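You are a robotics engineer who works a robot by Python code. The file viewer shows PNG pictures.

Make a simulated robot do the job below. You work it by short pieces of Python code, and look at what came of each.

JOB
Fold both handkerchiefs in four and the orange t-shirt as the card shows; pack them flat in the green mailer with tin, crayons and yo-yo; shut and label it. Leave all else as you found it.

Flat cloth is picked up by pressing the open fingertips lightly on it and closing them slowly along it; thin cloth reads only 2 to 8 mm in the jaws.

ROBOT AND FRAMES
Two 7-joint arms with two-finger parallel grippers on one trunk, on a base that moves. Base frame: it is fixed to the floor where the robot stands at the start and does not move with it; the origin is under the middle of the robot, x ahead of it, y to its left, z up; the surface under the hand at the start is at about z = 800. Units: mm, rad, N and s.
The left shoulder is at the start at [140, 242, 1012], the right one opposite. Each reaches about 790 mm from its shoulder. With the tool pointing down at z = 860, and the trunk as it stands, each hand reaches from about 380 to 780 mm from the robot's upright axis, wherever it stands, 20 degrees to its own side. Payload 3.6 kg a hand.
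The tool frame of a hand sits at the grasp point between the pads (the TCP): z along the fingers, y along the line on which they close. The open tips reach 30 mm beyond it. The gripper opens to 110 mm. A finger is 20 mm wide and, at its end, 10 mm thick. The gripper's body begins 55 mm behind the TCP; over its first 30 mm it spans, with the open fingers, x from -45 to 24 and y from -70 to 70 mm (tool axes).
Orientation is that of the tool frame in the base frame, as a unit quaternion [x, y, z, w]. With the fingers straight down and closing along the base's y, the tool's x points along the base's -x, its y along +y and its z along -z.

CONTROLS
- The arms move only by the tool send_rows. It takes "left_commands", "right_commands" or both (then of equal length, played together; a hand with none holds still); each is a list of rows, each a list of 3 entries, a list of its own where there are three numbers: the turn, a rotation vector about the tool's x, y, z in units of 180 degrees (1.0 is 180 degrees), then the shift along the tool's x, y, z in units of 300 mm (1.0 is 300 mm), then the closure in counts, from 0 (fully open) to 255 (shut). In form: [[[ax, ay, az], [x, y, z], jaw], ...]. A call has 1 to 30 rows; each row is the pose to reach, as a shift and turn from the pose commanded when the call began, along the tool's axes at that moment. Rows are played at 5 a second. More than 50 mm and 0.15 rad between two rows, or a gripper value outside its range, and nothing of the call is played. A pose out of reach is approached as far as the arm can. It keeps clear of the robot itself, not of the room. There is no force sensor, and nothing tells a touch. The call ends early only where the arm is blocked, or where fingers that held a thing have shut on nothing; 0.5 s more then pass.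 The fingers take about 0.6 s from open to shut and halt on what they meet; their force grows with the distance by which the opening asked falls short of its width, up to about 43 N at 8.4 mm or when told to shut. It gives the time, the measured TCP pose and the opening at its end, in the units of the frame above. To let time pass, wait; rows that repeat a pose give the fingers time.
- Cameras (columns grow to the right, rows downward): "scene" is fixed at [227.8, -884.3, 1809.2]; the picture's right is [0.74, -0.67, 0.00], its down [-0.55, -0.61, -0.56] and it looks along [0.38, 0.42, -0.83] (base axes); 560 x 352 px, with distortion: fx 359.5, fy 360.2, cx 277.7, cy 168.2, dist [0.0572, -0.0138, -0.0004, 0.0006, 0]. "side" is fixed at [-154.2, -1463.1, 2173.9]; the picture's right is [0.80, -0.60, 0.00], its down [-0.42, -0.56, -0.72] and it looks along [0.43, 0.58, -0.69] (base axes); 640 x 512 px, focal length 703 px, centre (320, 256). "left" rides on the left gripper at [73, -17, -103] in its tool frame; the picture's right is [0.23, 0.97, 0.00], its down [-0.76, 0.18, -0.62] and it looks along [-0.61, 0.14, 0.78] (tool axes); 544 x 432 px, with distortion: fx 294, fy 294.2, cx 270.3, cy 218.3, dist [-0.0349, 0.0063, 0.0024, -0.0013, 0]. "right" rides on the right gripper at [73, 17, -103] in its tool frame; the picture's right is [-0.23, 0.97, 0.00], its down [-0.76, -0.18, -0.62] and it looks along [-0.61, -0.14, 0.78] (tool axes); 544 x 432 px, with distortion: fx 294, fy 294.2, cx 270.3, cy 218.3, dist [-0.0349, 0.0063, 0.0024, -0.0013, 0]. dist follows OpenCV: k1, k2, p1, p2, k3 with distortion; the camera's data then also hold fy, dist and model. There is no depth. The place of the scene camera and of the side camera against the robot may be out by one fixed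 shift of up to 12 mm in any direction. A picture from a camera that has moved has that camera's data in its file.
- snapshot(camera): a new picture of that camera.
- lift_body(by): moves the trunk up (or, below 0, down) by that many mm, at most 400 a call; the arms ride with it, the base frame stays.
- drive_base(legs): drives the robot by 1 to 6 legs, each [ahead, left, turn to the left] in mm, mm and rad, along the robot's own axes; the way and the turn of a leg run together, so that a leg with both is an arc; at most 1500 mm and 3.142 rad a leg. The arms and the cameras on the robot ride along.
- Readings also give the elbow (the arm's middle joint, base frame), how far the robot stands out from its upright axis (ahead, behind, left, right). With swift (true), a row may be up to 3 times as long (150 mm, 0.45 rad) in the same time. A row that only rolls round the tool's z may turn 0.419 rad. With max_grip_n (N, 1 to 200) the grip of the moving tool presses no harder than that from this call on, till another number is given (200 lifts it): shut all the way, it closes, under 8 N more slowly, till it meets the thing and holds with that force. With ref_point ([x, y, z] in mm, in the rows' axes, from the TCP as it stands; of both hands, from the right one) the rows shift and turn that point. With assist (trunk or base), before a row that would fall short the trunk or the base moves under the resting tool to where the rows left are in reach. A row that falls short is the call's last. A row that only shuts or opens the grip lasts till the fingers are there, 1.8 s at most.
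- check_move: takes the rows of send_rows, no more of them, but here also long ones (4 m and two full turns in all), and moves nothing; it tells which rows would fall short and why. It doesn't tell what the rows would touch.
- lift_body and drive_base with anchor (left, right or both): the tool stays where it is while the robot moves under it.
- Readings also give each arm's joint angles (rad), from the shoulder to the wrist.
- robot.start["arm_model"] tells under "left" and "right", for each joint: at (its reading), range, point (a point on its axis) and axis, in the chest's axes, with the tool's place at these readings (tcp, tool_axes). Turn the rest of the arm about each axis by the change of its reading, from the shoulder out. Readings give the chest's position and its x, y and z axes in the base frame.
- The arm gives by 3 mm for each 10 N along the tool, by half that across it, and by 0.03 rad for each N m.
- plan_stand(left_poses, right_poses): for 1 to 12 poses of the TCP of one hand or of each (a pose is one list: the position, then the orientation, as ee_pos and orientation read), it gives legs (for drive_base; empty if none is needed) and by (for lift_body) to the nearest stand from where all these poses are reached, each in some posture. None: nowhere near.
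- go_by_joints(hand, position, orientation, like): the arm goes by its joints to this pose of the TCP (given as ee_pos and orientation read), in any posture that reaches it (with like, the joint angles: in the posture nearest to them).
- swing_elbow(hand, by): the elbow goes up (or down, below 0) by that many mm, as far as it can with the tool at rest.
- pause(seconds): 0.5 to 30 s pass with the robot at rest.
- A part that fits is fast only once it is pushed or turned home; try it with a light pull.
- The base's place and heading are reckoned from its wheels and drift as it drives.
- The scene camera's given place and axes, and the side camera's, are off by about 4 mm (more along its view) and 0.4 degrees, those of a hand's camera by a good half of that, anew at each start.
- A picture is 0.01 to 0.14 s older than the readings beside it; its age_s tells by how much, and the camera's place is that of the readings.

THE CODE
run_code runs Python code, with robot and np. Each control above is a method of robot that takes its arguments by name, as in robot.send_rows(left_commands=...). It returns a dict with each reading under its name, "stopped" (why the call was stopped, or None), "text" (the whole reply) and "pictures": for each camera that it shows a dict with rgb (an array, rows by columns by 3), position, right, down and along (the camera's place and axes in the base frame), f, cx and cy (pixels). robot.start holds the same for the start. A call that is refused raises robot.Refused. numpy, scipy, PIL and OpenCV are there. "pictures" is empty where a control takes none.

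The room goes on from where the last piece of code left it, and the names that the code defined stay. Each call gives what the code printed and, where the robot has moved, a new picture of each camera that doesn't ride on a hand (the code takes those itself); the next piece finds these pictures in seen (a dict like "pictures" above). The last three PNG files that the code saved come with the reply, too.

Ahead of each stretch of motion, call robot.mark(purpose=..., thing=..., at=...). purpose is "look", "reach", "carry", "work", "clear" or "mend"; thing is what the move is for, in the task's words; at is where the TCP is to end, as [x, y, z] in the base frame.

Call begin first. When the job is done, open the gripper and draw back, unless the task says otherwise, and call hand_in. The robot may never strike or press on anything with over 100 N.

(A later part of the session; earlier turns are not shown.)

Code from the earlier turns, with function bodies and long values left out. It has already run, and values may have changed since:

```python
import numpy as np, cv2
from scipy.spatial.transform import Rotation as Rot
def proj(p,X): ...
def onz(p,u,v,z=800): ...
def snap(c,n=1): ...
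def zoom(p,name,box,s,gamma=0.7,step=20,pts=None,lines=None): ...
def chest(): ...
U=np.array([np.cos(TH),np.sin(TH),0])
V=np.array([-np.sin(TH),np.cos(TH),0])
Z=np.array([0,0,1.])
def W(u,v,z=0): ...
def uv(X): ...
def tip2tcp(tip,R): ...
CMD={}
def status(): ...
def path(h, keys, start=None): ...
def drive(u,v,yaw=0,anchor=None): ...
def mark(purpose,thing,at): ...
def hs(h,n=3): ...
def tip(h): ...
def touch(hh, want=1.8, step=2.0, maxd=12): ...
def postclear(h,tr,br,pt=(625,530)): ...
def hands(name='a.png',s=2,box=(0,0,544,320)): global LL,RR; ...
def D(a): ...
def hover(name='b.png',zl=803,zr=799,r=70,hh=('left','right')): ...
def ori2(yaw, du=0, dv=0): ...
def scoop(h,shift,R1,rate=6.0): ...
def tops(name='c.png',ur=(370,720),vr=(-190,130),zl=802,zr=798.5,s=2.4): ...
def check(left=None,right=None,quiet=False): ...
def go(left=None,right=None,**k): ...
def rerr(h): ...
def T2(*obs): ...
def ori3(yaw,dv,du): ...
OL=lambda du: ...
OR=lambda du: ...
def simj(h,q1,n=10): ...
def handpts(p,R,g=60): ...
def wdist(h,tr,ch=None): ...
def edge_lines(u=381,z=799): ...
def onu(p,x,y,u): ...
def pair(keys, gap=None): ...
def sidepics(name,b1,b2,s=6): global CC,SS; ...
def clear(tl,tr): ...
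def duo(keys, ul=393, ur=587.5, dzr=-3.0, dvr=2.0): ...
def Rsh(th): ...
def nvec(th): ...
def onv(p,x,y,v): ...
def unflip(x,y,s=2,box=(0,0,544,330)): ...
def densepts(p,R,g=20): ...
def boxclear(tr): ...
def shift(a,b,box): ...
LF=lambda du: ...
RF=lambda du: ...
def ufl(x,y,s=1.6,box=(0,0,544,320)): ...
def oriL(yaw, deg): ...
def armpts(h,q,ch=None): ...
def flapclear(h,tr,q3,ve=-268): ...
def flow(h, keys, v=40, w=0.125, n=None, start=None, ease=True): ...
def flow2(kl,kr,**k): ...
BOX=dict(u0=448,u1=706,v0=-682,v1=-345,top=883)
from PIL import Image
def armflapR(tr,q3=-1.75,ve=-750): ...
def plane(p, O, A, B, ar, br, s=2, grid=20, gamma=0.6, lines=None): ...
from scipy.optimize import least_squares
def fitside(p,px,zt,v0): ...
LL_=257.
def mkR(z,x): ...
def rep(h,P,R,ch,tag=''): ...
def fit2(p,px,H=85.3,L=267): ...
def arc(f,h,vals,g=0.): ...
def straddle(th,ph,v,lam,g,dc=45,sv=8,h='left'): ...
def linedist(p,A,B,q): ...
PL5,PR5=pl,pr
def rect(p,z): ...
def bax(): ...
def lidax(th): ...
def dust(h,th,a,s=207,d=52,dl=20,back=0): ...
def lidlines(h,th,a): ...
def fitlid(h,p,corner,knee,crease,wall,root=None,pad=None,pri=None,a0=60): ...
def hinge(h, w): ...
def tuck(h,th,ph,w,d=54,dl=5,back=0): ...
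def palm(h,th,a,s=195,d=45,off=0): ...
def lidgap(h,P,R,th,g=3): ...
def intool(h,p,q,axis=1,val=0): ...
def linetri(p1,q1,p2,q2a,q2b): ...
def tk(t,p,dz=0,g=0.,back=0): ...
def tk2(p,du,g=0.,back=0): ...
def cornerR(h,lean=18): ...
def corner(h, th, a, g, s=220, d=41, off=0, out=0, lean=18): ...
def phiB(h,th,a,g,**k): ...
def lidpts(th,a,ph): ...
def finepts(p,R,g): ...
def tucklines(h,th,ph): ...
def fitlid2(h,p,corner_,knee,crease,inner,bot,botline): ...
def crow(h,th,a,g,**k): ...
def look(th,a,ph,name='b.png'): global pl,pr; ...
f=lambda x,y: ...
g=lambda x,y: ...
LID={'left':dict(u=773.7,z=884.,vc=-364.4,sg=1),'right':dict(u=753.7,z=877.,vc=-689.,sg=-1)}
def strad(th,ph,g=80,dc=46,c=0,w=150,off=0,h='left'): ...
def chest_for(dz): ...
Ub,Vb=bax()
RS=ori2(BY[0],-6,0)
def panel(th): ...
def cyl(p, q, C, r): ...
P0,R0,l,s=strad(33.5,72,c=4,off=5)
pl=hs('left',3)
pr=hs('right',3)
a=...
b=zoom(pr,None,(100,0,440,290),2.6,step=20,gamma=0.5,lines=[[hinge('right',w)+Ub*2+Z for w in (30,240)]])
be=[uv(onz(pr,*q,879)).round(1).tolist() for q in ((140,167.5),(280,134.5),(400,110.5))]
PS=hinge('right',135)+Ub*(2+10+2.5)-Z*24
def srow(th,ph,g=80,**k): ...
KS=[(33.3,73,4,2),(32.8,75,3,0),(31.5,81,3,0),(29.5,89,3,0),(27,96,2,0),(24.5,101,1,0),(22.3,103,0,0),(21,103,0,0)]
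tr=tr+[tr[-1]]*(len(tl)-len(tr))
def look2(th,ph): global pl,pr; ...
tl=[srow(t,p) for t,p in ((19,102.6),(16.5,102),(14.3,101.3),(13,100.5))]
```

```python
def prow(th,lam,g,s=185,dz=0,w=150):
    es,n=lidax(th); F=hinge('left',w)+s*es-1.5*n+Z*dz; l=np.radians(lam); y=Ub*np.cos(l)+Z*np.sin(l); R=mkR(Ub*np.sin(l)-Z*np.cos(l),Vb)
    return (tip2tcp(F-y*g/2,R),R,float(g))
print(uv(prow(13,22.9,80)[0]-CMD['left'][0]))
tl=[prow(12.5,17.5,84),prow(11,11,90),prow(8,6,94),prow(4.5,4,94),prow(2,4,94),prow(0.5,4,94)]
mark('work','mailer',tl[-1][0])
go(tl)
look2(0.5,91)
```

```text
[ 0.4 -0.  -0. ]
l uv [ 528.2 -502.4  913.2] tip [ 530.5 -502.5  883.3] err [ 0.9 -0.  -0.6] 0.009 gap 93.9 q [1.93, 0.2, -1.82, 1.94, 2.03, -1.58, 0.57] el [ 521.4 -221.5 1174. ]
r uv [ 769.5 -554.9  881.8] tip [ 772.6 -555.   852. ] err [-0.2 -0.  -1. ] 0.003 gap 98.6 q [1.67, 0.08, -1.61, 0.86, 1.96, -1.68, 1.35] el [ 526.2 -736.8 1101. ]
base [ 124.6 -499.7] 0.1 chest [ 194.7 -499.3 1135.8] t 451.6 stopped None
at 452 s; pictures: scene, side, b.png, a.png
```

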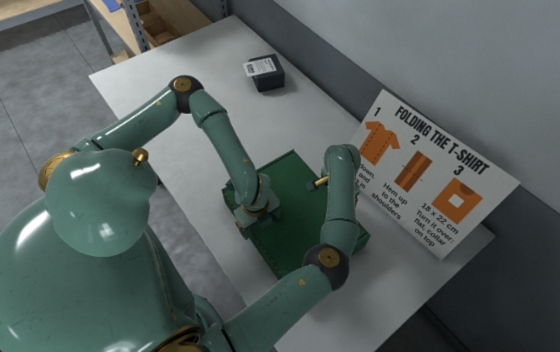

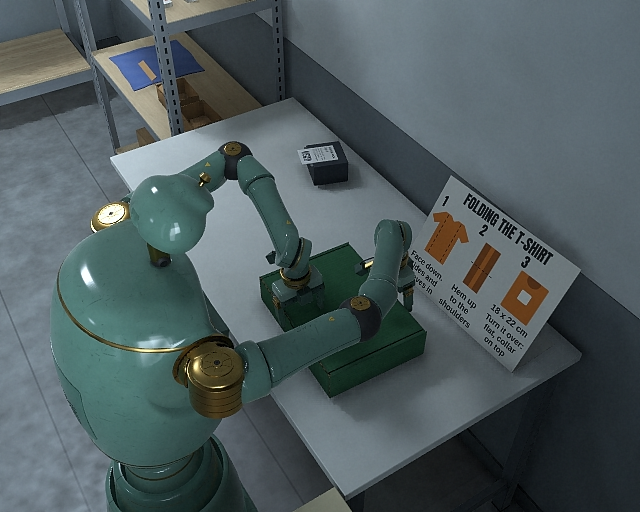

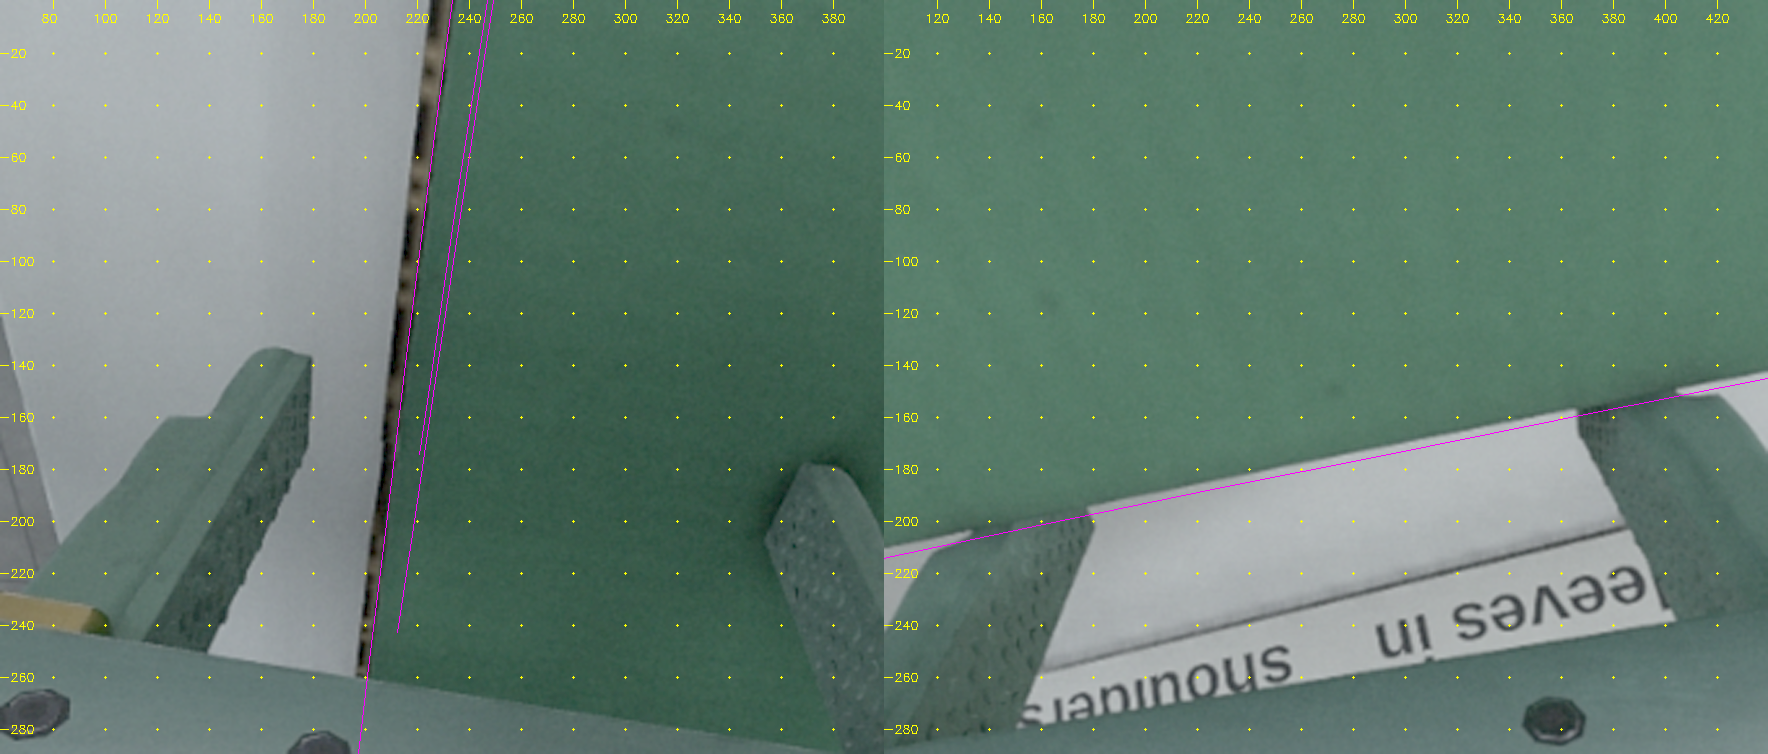

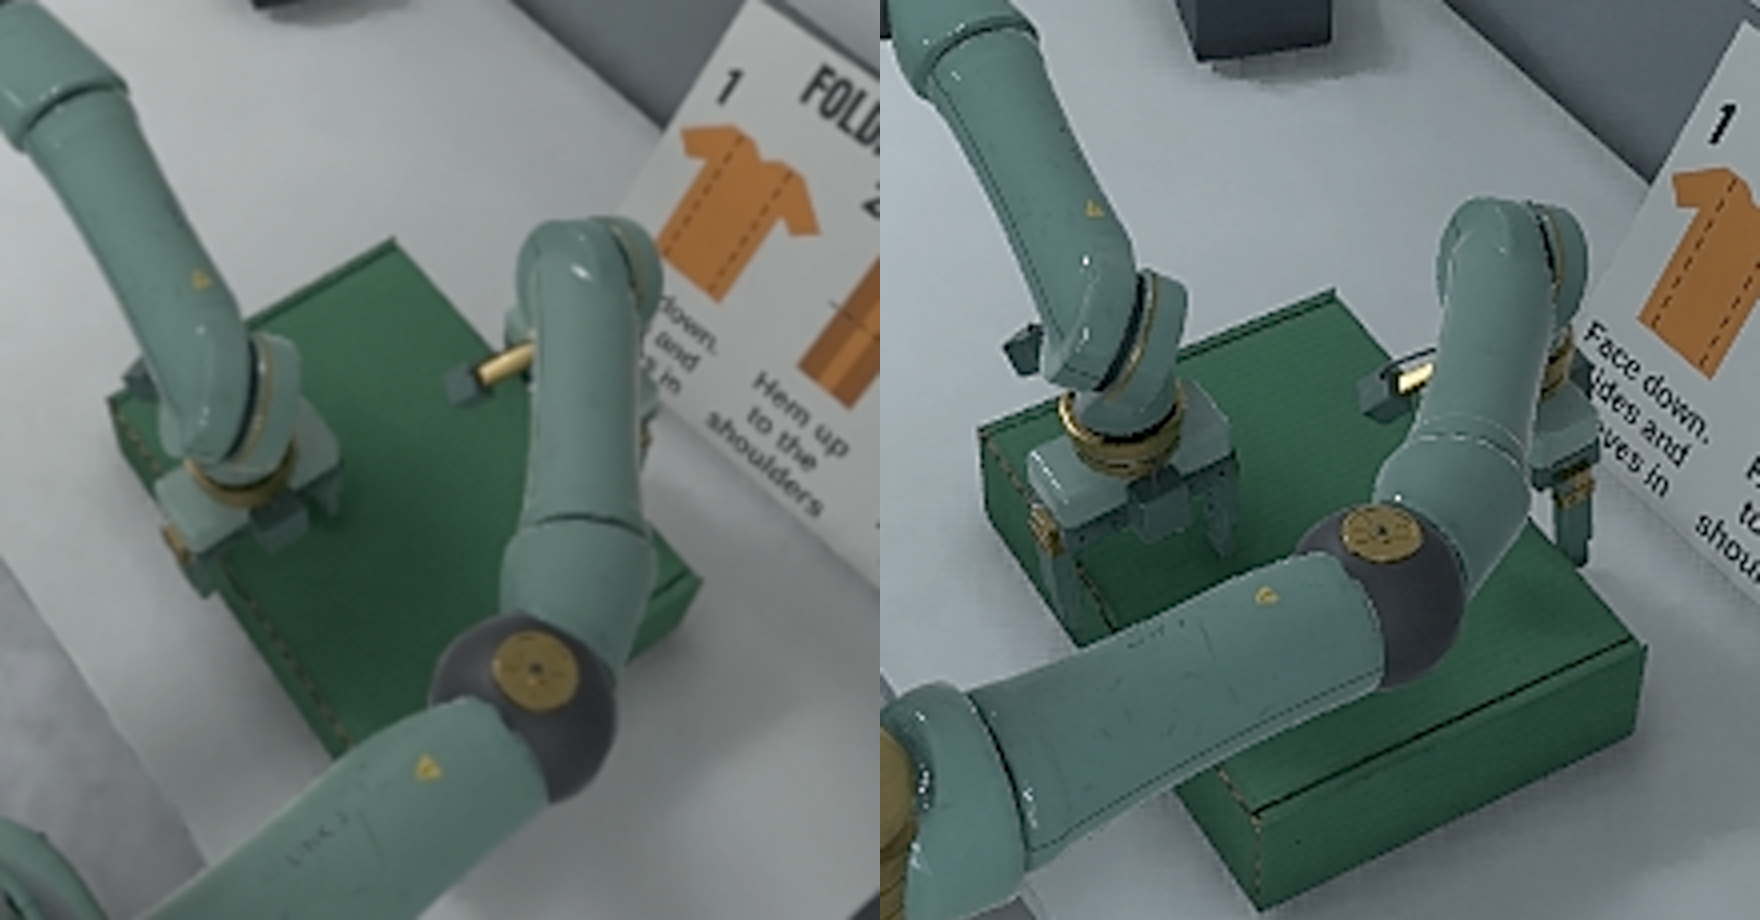

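```python
mark('work','mailer',CMD['left'][0]-Z*5)
go(left=path('left',[(tip('left')-Z*4.5,None,None,1)]))
touch(['left'],want=2.0,step=2.0,maxd=4)
status()
sidepics('a.png',(195,90,415,320),(235,170,455,410),s=4)
```

```text
l uv [ 528.1 -502.2  908.9] tip [ 530.5 -502.3  879. ] err [ 0.8  0.2 -0.4] 0.012 gap 93.6 q [1.92, 0.2, -1.82, 1.94, 2.01, -1.57, 0.57] el [ 521.3 -221.5 1171.2]
r uv [ 769.4 -555.1  881.8] tip [ 772.5 -555.1  852. ] err [-0.3 -0.1 -1. ] 0.003 gap 98.6 q [1.67, 0.08, -1.61, 0.86, 1.96, -1.68, 1.35] el [ 526.2 -736.8 1101. ]
base [ 124.6 -499.7] 0.0 chest [ 194.6 -499.4 1135.8] t 452.2 stopped None
{'left': (877.3, 1.5)}
l uv [ 528.1 -502.1  908.8] tip [ 530.5 -502.2  878.9] err [0.8 0.3 1.5] 0.014 gap 93.6 q [1.92, 0.2, -1.83, 1.94, 2.01, -1.57, 0.57] el [ 521.3 -221.5 1171.2]
r uv [ 769.3 -555.1  881.9] tip [ 772.4 -555.1  852.1] err [-0.4 -0.2 -0.9] 0.003 gap 98.6 q [1.67, 0.08, -1.61, 0.86, 1.96, -1.68, 1.35] el [ 526.2 -736.8 1101. ]
base [ 124.6 -499.7] 0.1 chest [ 194.4 -499.5 1135.9] t 452.6 stopped None
at 453 s; pictures: scene, side, a.png
```

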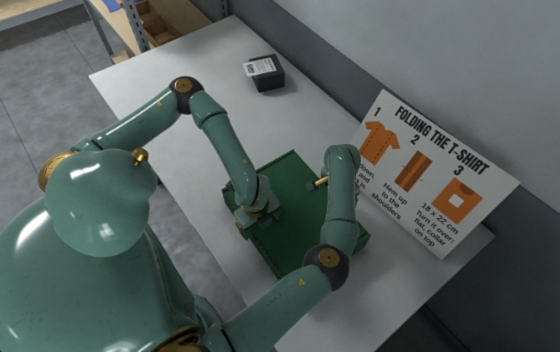

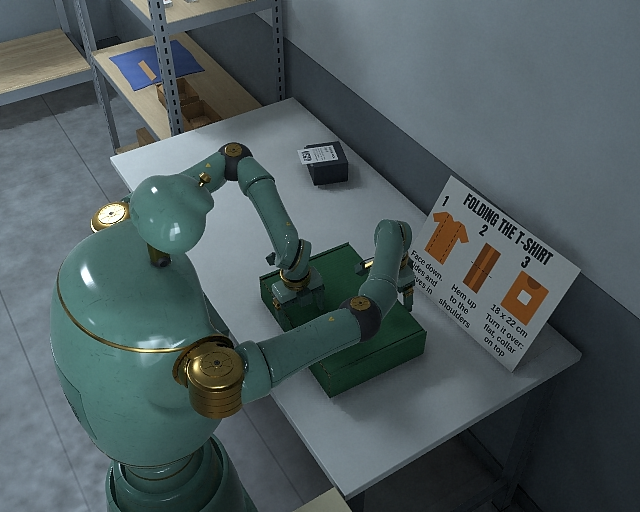

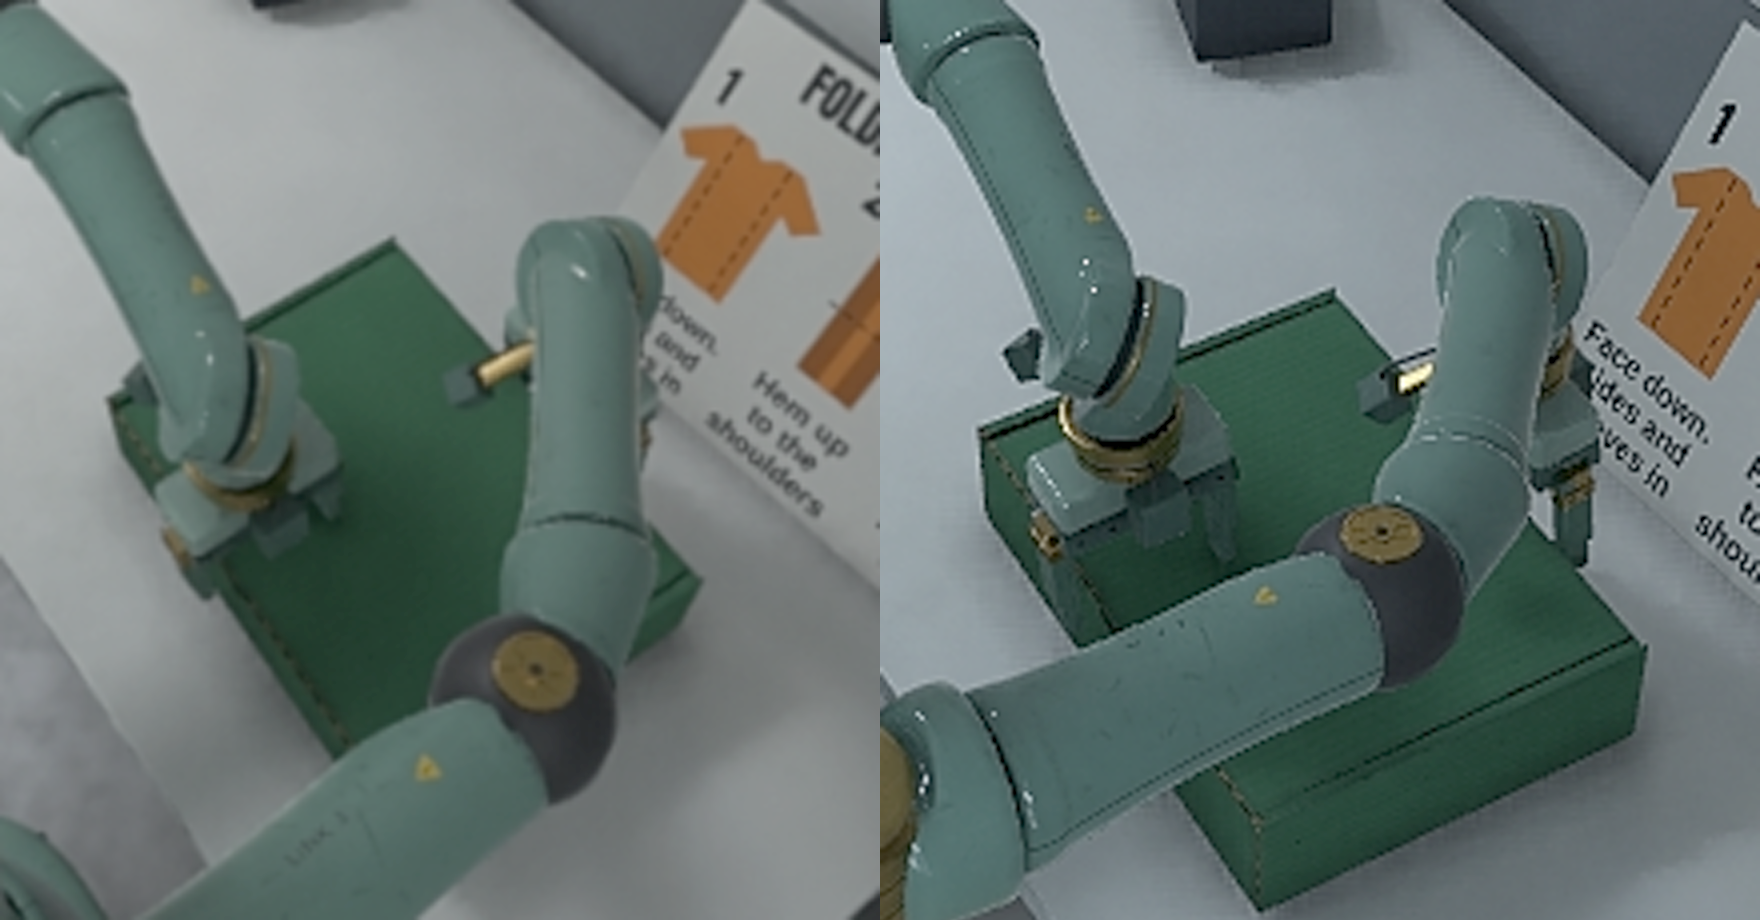

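```python
sc=snap('scene',6); sd=snap('side',6)
a=zoom(sc,None,(235,45,295,100),14,step=10,gamma=0.6); b=zoom(sd,None,(292,132,357,192),12.8,step=10,gamma=0.6)
n=min(a.shape[0],b.shape[0]); Image.fromarray(np.hstack([a[:n],b[:n]])).save('a.png')
zoom(PL5,'b.png',(360,150,500,260),8,step=10,gamma=0.55)
print([intool('left',pl,q,2,-55) for q in ((50,238),(500,308),(0,297),(543,385))])
```

```text
[array([ 15.8, -59.7, -55. ]), array([ 16.5,  65.1, -55. ]), array([-12.8, -79.8, -55. ]), array([-26.7, 123.3, -55. ])]
at 453 s; pictures: a.png, b.png
```

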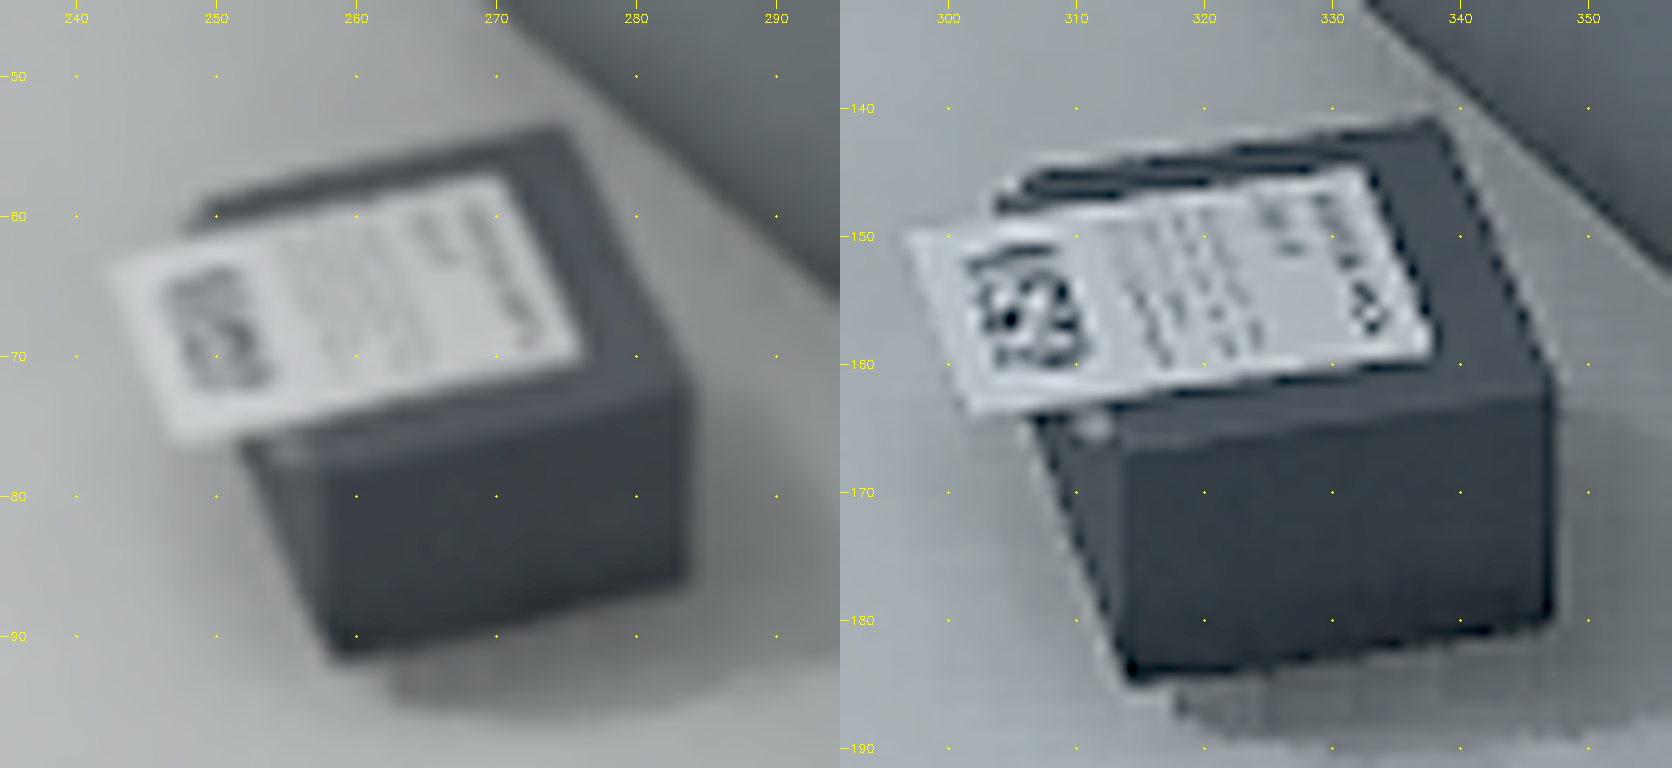

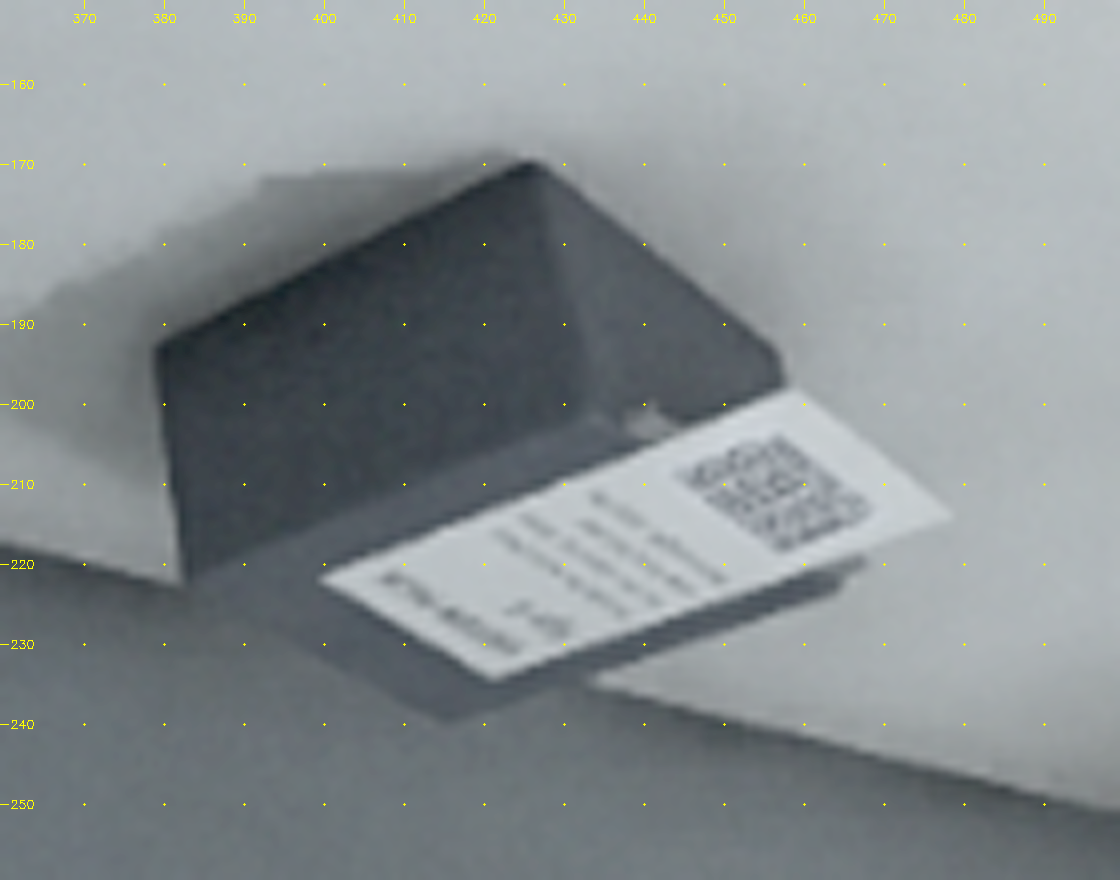

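```python
obs={'NL':((241.8,63.6),(296.5,149.3),(479,214.3)),'NR':((247,76.6),(302,164.2),(458.5,198)),'FR':((276.3,70.2),(338,159.3),(399.3,222)),'FL':((270.5,57),(332.5,144.4),(421.3,234.6)),
'd bot NR':((258.5,92),(314.3,185.3),(426.5,169.5)),'d top NR':((257.7,78),(313.8,166.5),(433.5,201.5)),'d bot FR':((283.7,86),(347.3,180.5),(379,193)),'d top FR':((284,72),(347.5,162),(383,222.5))}
for k,(a,b,c) in obs.items():
    X,e=T2((sc,*a),(sd,*b)); Y,e2=T2((sc,*a),(sd,*b),(PL5,*c)); print(k,np.round(X),e,np.round(Y),e2)
for z in (870,875,880): print(z,[uv(onz(PL5,*obs[k][2],z)).round().tolist() for k in ('NL','NR','FR','FL')])
print([uv(onz(PL5,*q,800)).round().tolist() for q in ((426.5,169.5),(379,193),(456.5,193))])
```

```text
NL [853.  85. 907.] [2.8, 2.8] [879. 118. 870.] [9.0, 7.0, 14.5]
NR [842.  36. 885.] [3.6, 3.6] [847.  34. 879.] [10.0, 5.6, 14.4]
FR [957.   9. 875.] [2.6, 2.6] [942. -20. 894.] [9.3, 5.2, 13.7]
FL [981.  78. 880.] [2.8, 2.8] [978.  65. 884.] [8.8, 6.4, 14.3]
d bot NR [877.  19. 800.] [2.4, 2.4] [858. -17. 828.] [9.8, 3.7, 13.0]
d top NR [870.   9. 882.] [2.0, 2.0] [866.  -6. 887.] [8.7, 5.7, 14.1]
d bot FR [986.  -3. 788.] [3.2, 3.2] [954. -52. 830.] [10.8, 4.4, 13.3]
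d top FR [981.  -8. 866.] [2.7, 2.7] [959. -45. 893.] [9.6, 4.9, 13.5]
870 [[881.0, 99.0, 870.0], [855.0, 25.0, 870.0], [967.0, -12.0, 870.0], [992.0, 63.0, 870.0]]
875 [[876.0, 91.0, 875.0], [850.0, 18.0, 875.0], [960.0, -18.0, 875.0], [984.0, 55.0, 875.0]]
880 [[870.0, 83.0, 880.0], [845.0, 12.0, 880.0], [953.0, -24.0, 880.0], [977.0, 48.0, 880.0]]
[[878.0, -7.0, 800.0], [978.0, -43.0, 800.0], [915.0, 100.0, 800.0]]
at 453 s; pictures: none, as the robot has not moved
```

```python
def lev(yaw,p,roll=0):
    # tool pointing along table yaw (deg from +u), pitched down by p, closing upright, camera on its left
    a=np.radians(yaw); f=U*np.cos(a)+V*np.sin(a); l=V*np.cos(a)-U*np.sin(a); z=f*np.cos(np.radians(p))-Z*np.sin(np.radians(p))
    return Rot.from_rotvec(z*np.radians(roll))*mkR(z,l)
c2,A2=chest(); ax=U*np.cos(np.radians(-18))+V*np.sin(np.radians(-18)); NM=W(866,59,872)
for dv in (180,240):
    ch=(c2+V*dv,A2); print('--',dv)
    rep('left',NM-ax*110+Z*40,lev(-18,15),ch,'pre'); rep('left',NM+ax*20,lev(-18,3),ch,'grip'); rep('left',NM-ax*100+Z*60,lev(-18,0),ch,'off')
    rep('left',W(700,-200,980),lev(-60,15),ch,'mid')
    for p in (25,45): rep('left',W(642,-485,925),lev(-93,p),ch,'lay')
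    rep('right',W(638,-570,884),ori3(87,-20,0),ch,'press'); rep('right',W(642,-470,884),ori3(87,-10,0),ch,'press')
```

```text
-- 180
l pre [761.0, 93.0, 912.0] [1.44, 1.33, -1.7, 1.65, -1.47, -0.21, 1.47] el[306.0, 219.0, 1096.0] m0.86
l grip [885.0, 53.0, 872.0] [1.29, 0.81, -1.6, 0.93, -1.86, -0.55, 2.04] el[422.0, 128.0, 1022.0] m0.90
l off [771.0, 90.0, 932.0] [1.27, 1.28, -1.6, 1.57, -1.54, -0.58, 1.68] el[316.0, 213.0, 1075.0] m0.94
l mid [700.0, -200.0, 980.0] [1.31, 1.04, -1.3, 1.9, 2.17, -0.35, -2.29] el[379.0, 177.0, 1058.0] m0.62
l lay [642.0, -485.0, 925.0] [1.4, 0.22, -1.4, 1.38, 2.18, -0.76, -2.26] el[504.0, -37.0, 1025.0] m0.62
l lay [642.0, -485.0, 925.0] [1.67, 0.12, -1.6, 1.33, 2.13, -0.94, -1.9] el[524.0, -70.0, 1101.0] m0.52
r press [638.0, -570.0, 884.0] [1.12, 0.89, -0.8, 1.73, 2.15, -2.01, -0.17] el[397.0, -789.0, 1020.0] m0.71
r press [642.0, -470.0, 884.0] [1.57, 0.7, -1.4, 1.74, 2.08, -1.79, 0.06] el[468.0, -739.0, 1086.0] m0.78
-- 240
l pre [761.0, 93.0, 912.0] [1.52, 1.27, -1.8, 1.79, -0.7, -0.34, 0.77] el[325.0, 272.0, 1096.0] m0.73
l grip [885.0, 53.0, 872.0] [1.24, 0.77, -1.5, 1.09, -1.59, -0.45, 1.62] el[423.0, 180.0, 1011.0] m1.05
l off [771.0, 90.0, 932.0] [1.35, 1.22, -1.7, 1.71, -1.17, -0.63, 1.32] el[334.0, 266.0, 1074.0] m0.81
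l mid [700.0, -200.0, 980.0] [1.78, 0.88, -1.9, 1.92, -1.7, -0.05, 1.61] el[431.0, 207.0, 1126.0] m0.60
l lay [642.0, -485.0, 925.0] [1.53, 0.04, -1.6, 1.2, 2.4, -0.62, -2.42] el[517.0, -33.0, 1058.0] m0.44
l lay [642.0, -485.0, 925.0] [1.67, -0.08, -1.6, 1.12, 2.15, -0.95, -1.92] el[520.0, -72.0, 1101.0] m0.32
r press [638.0, -570.0, 884.0] [1.06, 0.97, -0.7, 1.65, 2.21, -2.06, -0.3] el[375.0, -747.0, 1024.0] m0.65
r press [642.0, -470.0, 884.0] [1.42, 0.82, -1.2, 1.75, 2.1, -1.93, -0.0] el[437.0, -710.0, 1063.0] m0.76
at 453 s; pictures: none, as the robot has not moved
```

```python
DV=190
PP=NM-ax*115+Z*45
kl=[(W(534,-498,930),None,80),(W(585,-400,985),ori3(-95,0,-28),55),(W(680,-240,965),lev(-22,40),36),(PP-V*DV,lev(-18,15),30)]
kr=[(W(772,-558,905),None,None),(W(735,-620,955),ori3(25,-4,-5),80),(W(640,-800,965),ori3(87,-15,0),50)]
T=flow2(kl,kr,v=44,w=0.13)
BOX.update(u0=498,u1=765,v0=-692,v1=-350,top=886)
def overbox(tr):
    out=[]
    for a in tr:
        P=densepts(a[0],a[1],max(a[2],4)); d=np.maximum(np.maximum(np.array([490,-705,0])-P,P-np.array([775,-336,886])),0); out.append(int(np.linalg.norm(d,axis=1).min()))
    return out
print(len(T['left']),clear(T['left'],T['right']),overbox(T['left']),overbox(T['right']))
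mark('clear','mailer',T['left'][-1][0])
go(**T)
sidepics('a.png',(195,90,415,320),(235,170,455,410),s=4)
```

```text
15 [72, 69, 65, 97, 129, 169, 205, 246, 301, 361, 426, 495, 563, 635, 663] [9, 44, 61, 75, 81, 79, 75, 73, 85, 107, 132, 159, 186, 213, 226] [0, 24, 40, 55, 64, 67, 68, 70, 72, 75, 77, 83, 92, 109, 117]
l uv [730.5 -86.4 924.3] tip [758.  -95.4 916.6] err [ 1.4  0.1 -0.5] 0.005 gap 30.7 q [0.79, 1.3, -0.91, 1.7, -0.18, -0.03, -0.06] el [ 286.1   37.  1055.2]
r uv [ 639.6 -807.5  993. ] tip [ 639.7 -799.6  964.1] err [-0.4  0.2 -1. ] 0.006 gap 51.8 q [1.58, 1.04, -1.17, 1.69, 2.4, -2.03, -0.18] el [ 393.3 -996.6 1109.1]
base [ 124.6 -499.7] 0.1 chest [ 194.6 -499.3 1135.8] t 456.2 stopped None
at 456 s; pictures: scene, side, a.png
```

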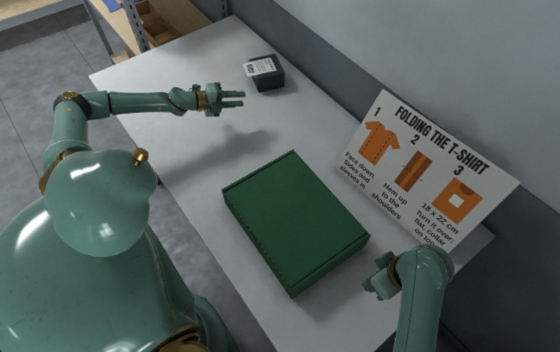

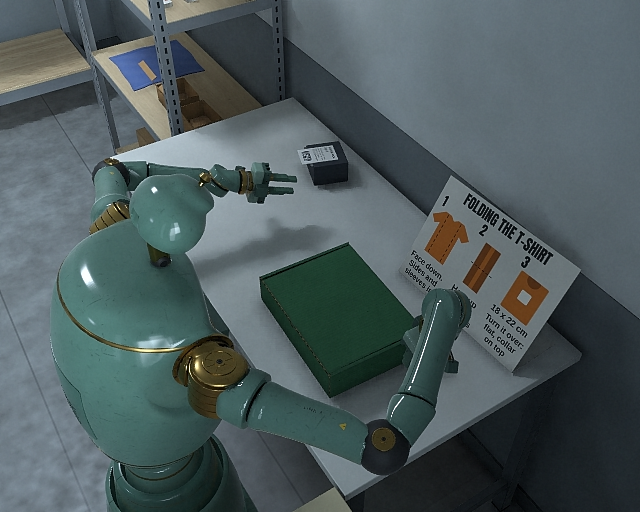

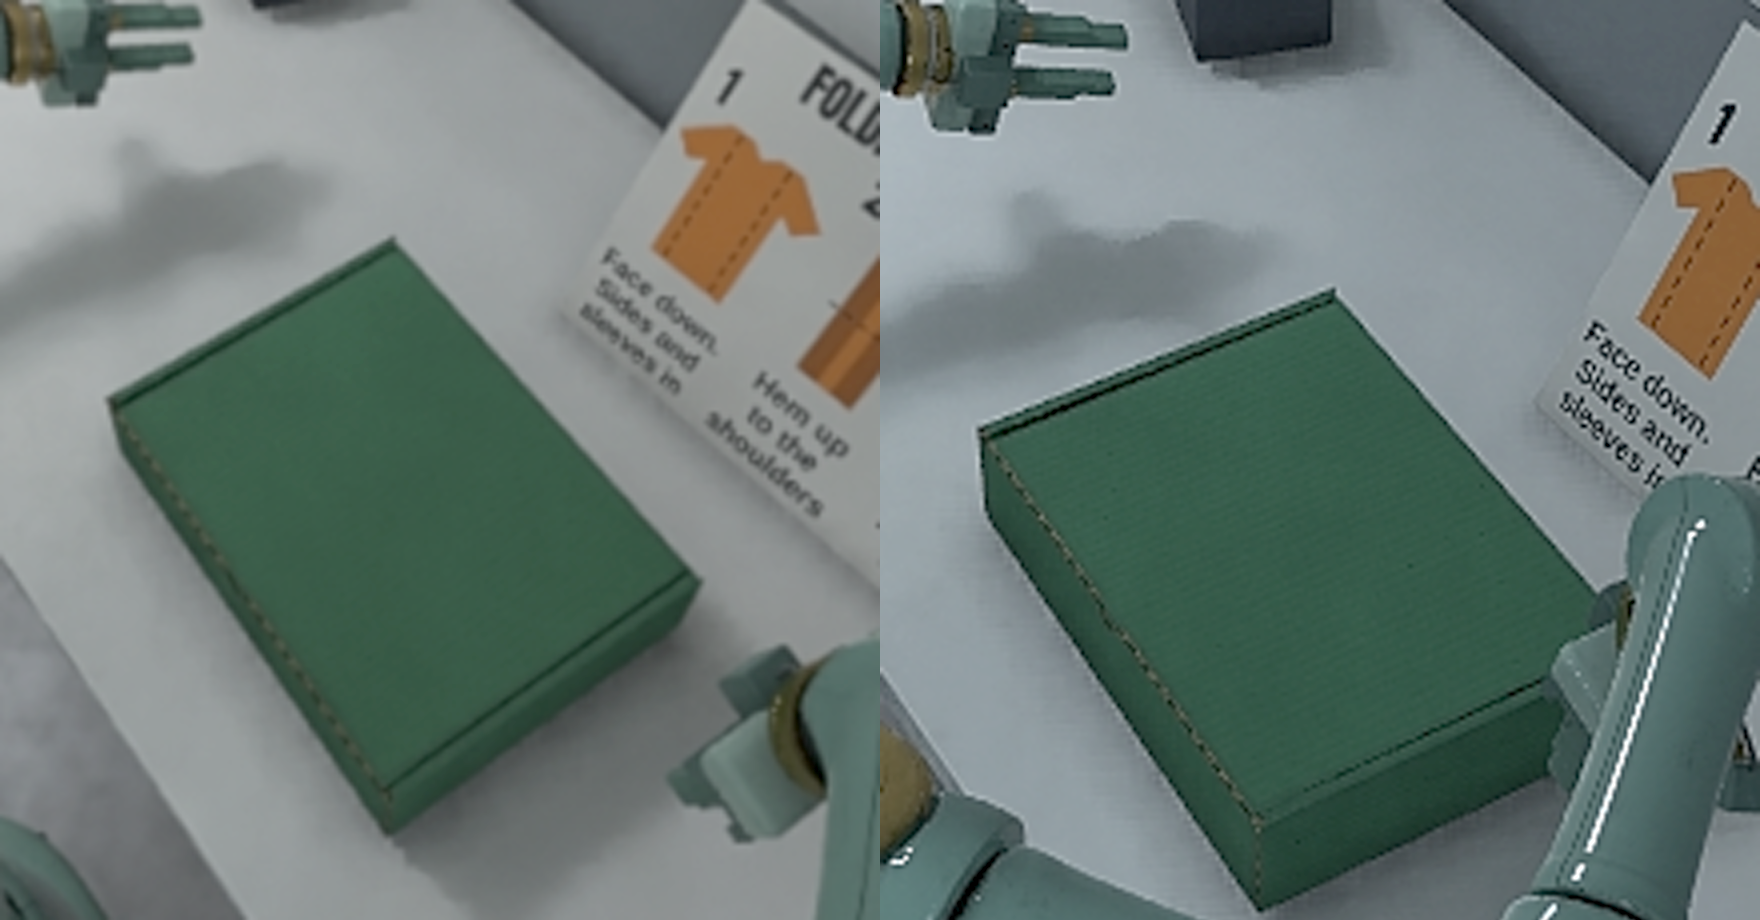

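```python
mark('reach','label',tip2tcp(PP,lev(-18,15)))
drive(124.6,-499.7+DV,0.1)
pl=hs('left',4); pr=hs('right',3); PLa=pl
Image.fromarray((255*(np.hstack([pl['rgb'],pr['rgb']])/255.)**0.7).astype(np.uint8)).resize((1632,648)).save('h.png')
```

```text
l uv [729.6 110.  924.1] tip [757.1 101.  916.3] err [0. 0. 0.] 0.0 gap 30.7 q [0.79, 1.3, -0.9, 1.69, -0.18, -0.03, -0.06] el [ 284.6  233.6 1054. ]
r uv [ 639.8 -611.4  992.7] tip [ 639.9 -603.5  963.8] err [0. 0. 0.] 0.0 gap 51.8 q [1.58, 1.04, -1.17, 1.69, 2.4, -2.03, -0.18] el [ 394.3 -800.9 1108.8]
base [ 119.5 -300.8] 0.4 chest [ 194.1 -304.1 1136. ] t 458.0 stopped None
at 458 s; pictures: scene, side, h.png
```

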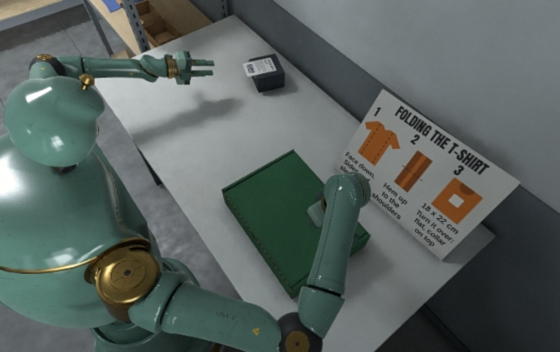

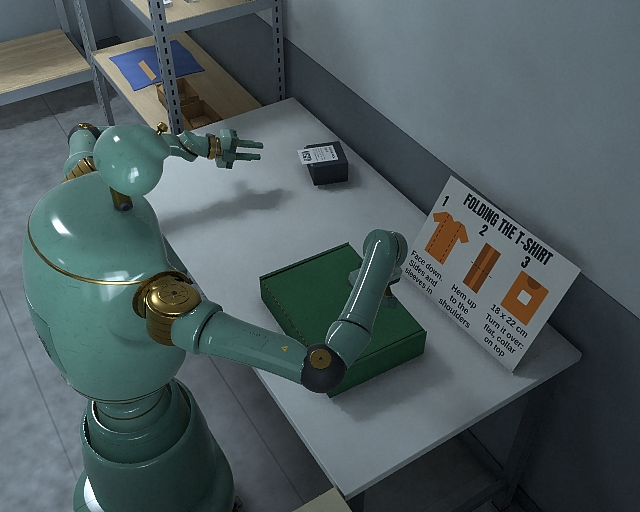

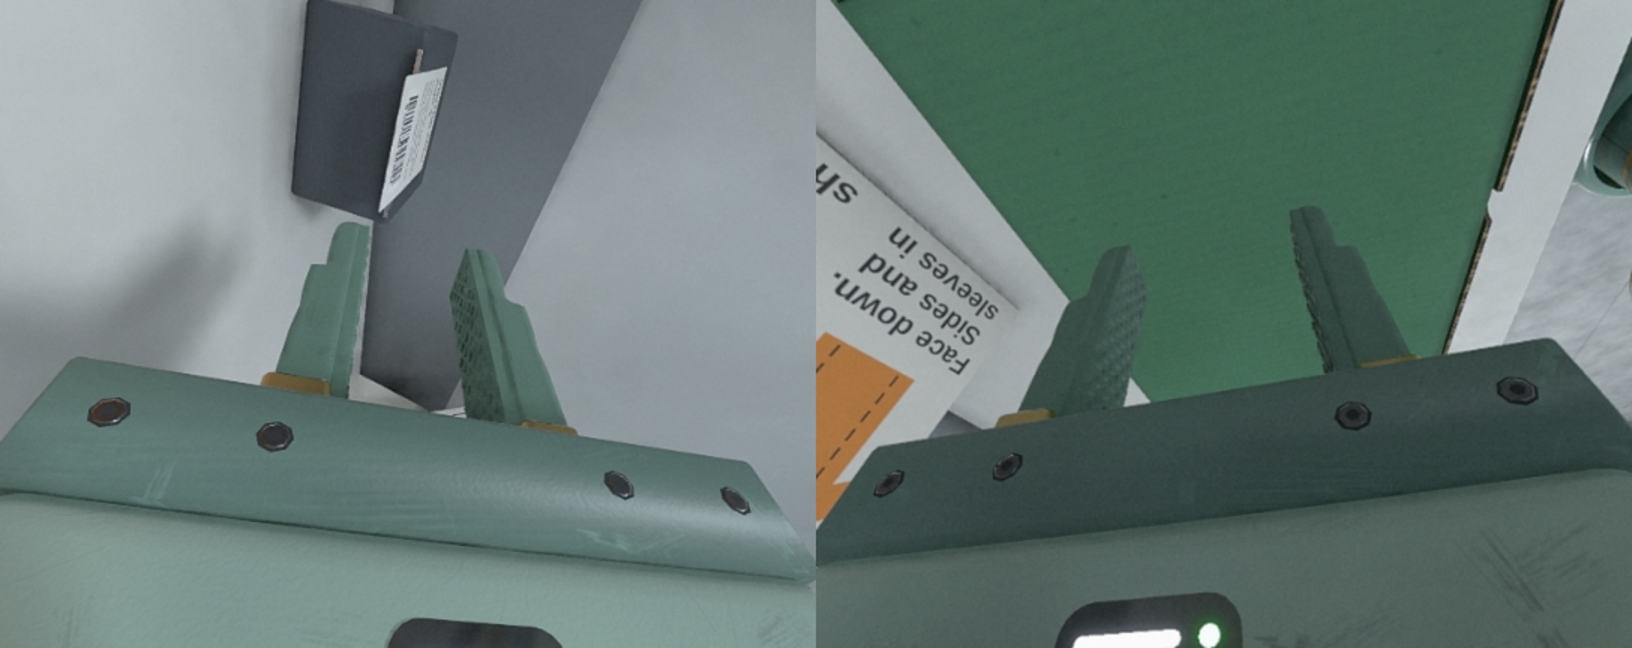

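```python
zoom(pl,'a.png',(185,0,325,155),7,step=10,gamma=0.6)
```

```text
at 458 s; pictures: a.png
```

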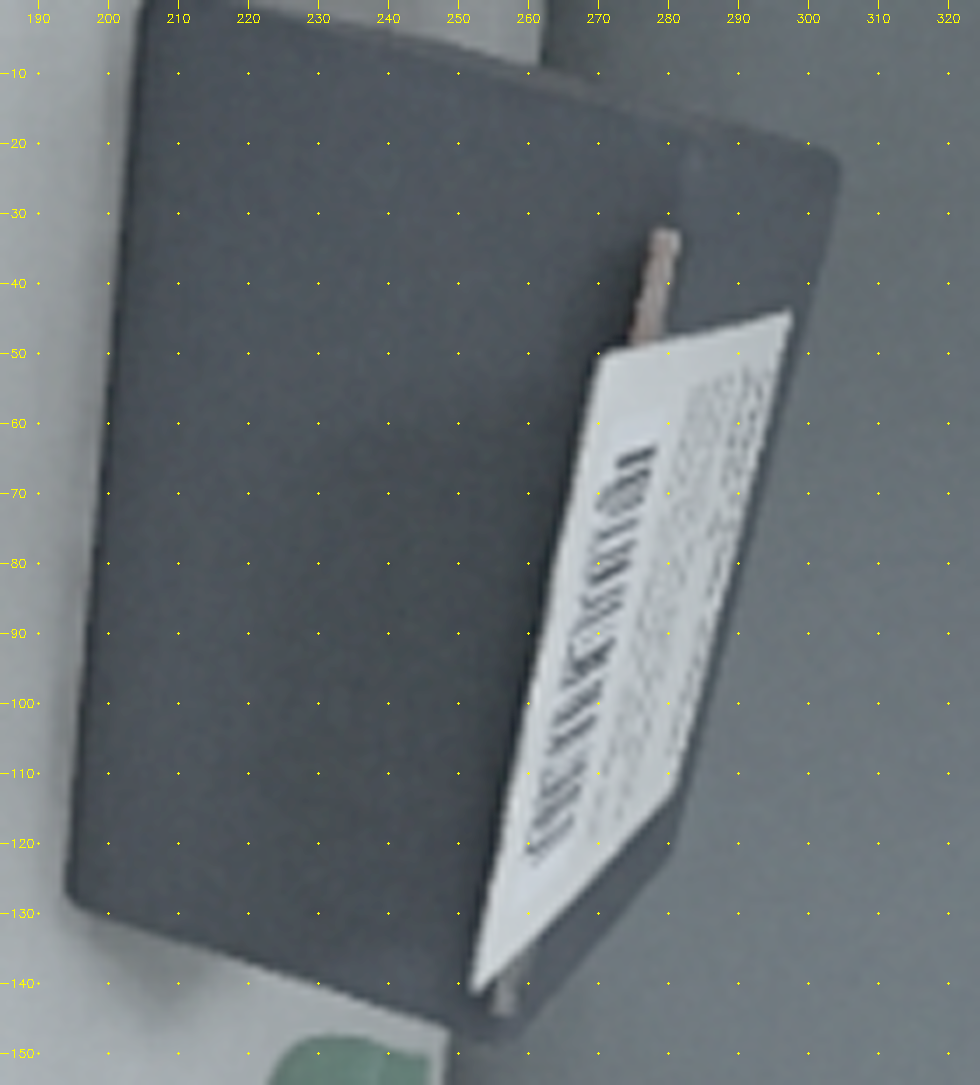

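```python
def labpts(x,Wd=79,Ln=119):
    u,v,z,yaw=x[:4]; a=np.radians(yaw); f=U*np.cos(a)+V*np.sin(a); l=V*np.cos(a)-U*np.sin(a); N=W(u,v,z)
    return np.array([N+l*Wd/2,N-l*Wd/2,N+l*Wd/2+f*Ln,N-l*Wd/2+f*Ln]),f,l
px=np.array([(269.8,50),(251.7,142),(298,44),(281,112.5)])
for Wd,Ln in ((78,117),(80,120)):
    r=least_squares(lambda x:(proj(pl,labpts(x,Wd,Ln)[0])-px).ravel(),[866,59,872,-18]); print(Wd,r.x.round(1),r.fun.round(1))
    P,f,l=labpts(r.x,Wd,Ln); N=W(*r.x[:3])
    print(' base',[(np.round((onz(pl,*q,800)-N)@np.array([f,l]).T,1)).tolist() for q in ((194,128),(204.5,5))],' bar',[(np.round((onz(pl,*q,r.x[2]-1)-N)@np.array([f,l]).T,1)).tolist() for q in ((278,32.5),(255,144))])
print(uv(pl['position']))
```

```text
78 [868.2  62.3 873.8 -19.5] [ 1.7  0.3 -0.2  0.4 -0.8 -0.5 -1.6 -0.4]
 base [[36.1, -59.8], [33.4, 53.6]]  bar [[13.5, 50.9], [21.3, -48.6]]
80 [873.7  58.4 872.3 -19.5] [ 1.7  0.3 -0.2  0.4 -0.8 -0.5 -1.6 -0.4]
 base [[29.6, -58.0], [26.9, 55.4]]  bar [[13.7, 52.2], [21.7, -49.8]]
[653.5 211.9 931. ]
at 458 s; pictures: none, as the robot has not moved
```

```python
YL=-19.5; NM=W(872,59.5,873); ax=U*np.cos(np.radians(YL))+V*np.sin(np.radians(YL)); lf=np.cross(Z,ax)
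tl=flow('left',[(NM-ax*62+Z*10,lev(YL,7),28),(NM-ax*20+Z*1,lev(YL,4),26)],v=34)
print([int(densepts(*a)[:,2].min()) for a in tl])
mark('reach','label',tl[-1][0])
go(tl)
pl=hs('left',4); PLb=pl
zoom(pl,'a.png',(130,0,400,290),3.6,step=10,gamma=0.6,lines=[list(labpts([872,59.5,872.8,YL])[0][[0,1,3,2,0]])])
sidepics('b.png',(200,35,300,110),(240,115,360,205),s=7)
```

```text
[859, 839, 822, 813, 810]
l uv [825.2  76.3 875.7] tip [853.4  66.3 873.5] err [ 0.3  0.1 -0.4] 0.004 gap 24.8 q [0.79, 0.77, -0.63, 1.14, -0.43, 0.3, -0.38] el [362.9 143.2 949. ]
r uv [ 639.4 -610.6  993. ] tip [ 639.5 -602.7  964.1] err [-0.4  0.8  0.3] 0.0 gap 51.8 q [1.58, 1.04, -1.17, 1.69, 2.4, -2.03, -0.18] el [ 394.3 -799.8 1108.9]
base [ 119.5 -300.7] 0.4 chest [ 194.2 -303.2 1136.1] t 459.5 stopped None
at 460 s; pictures: scene, side, a.png, b.png
```

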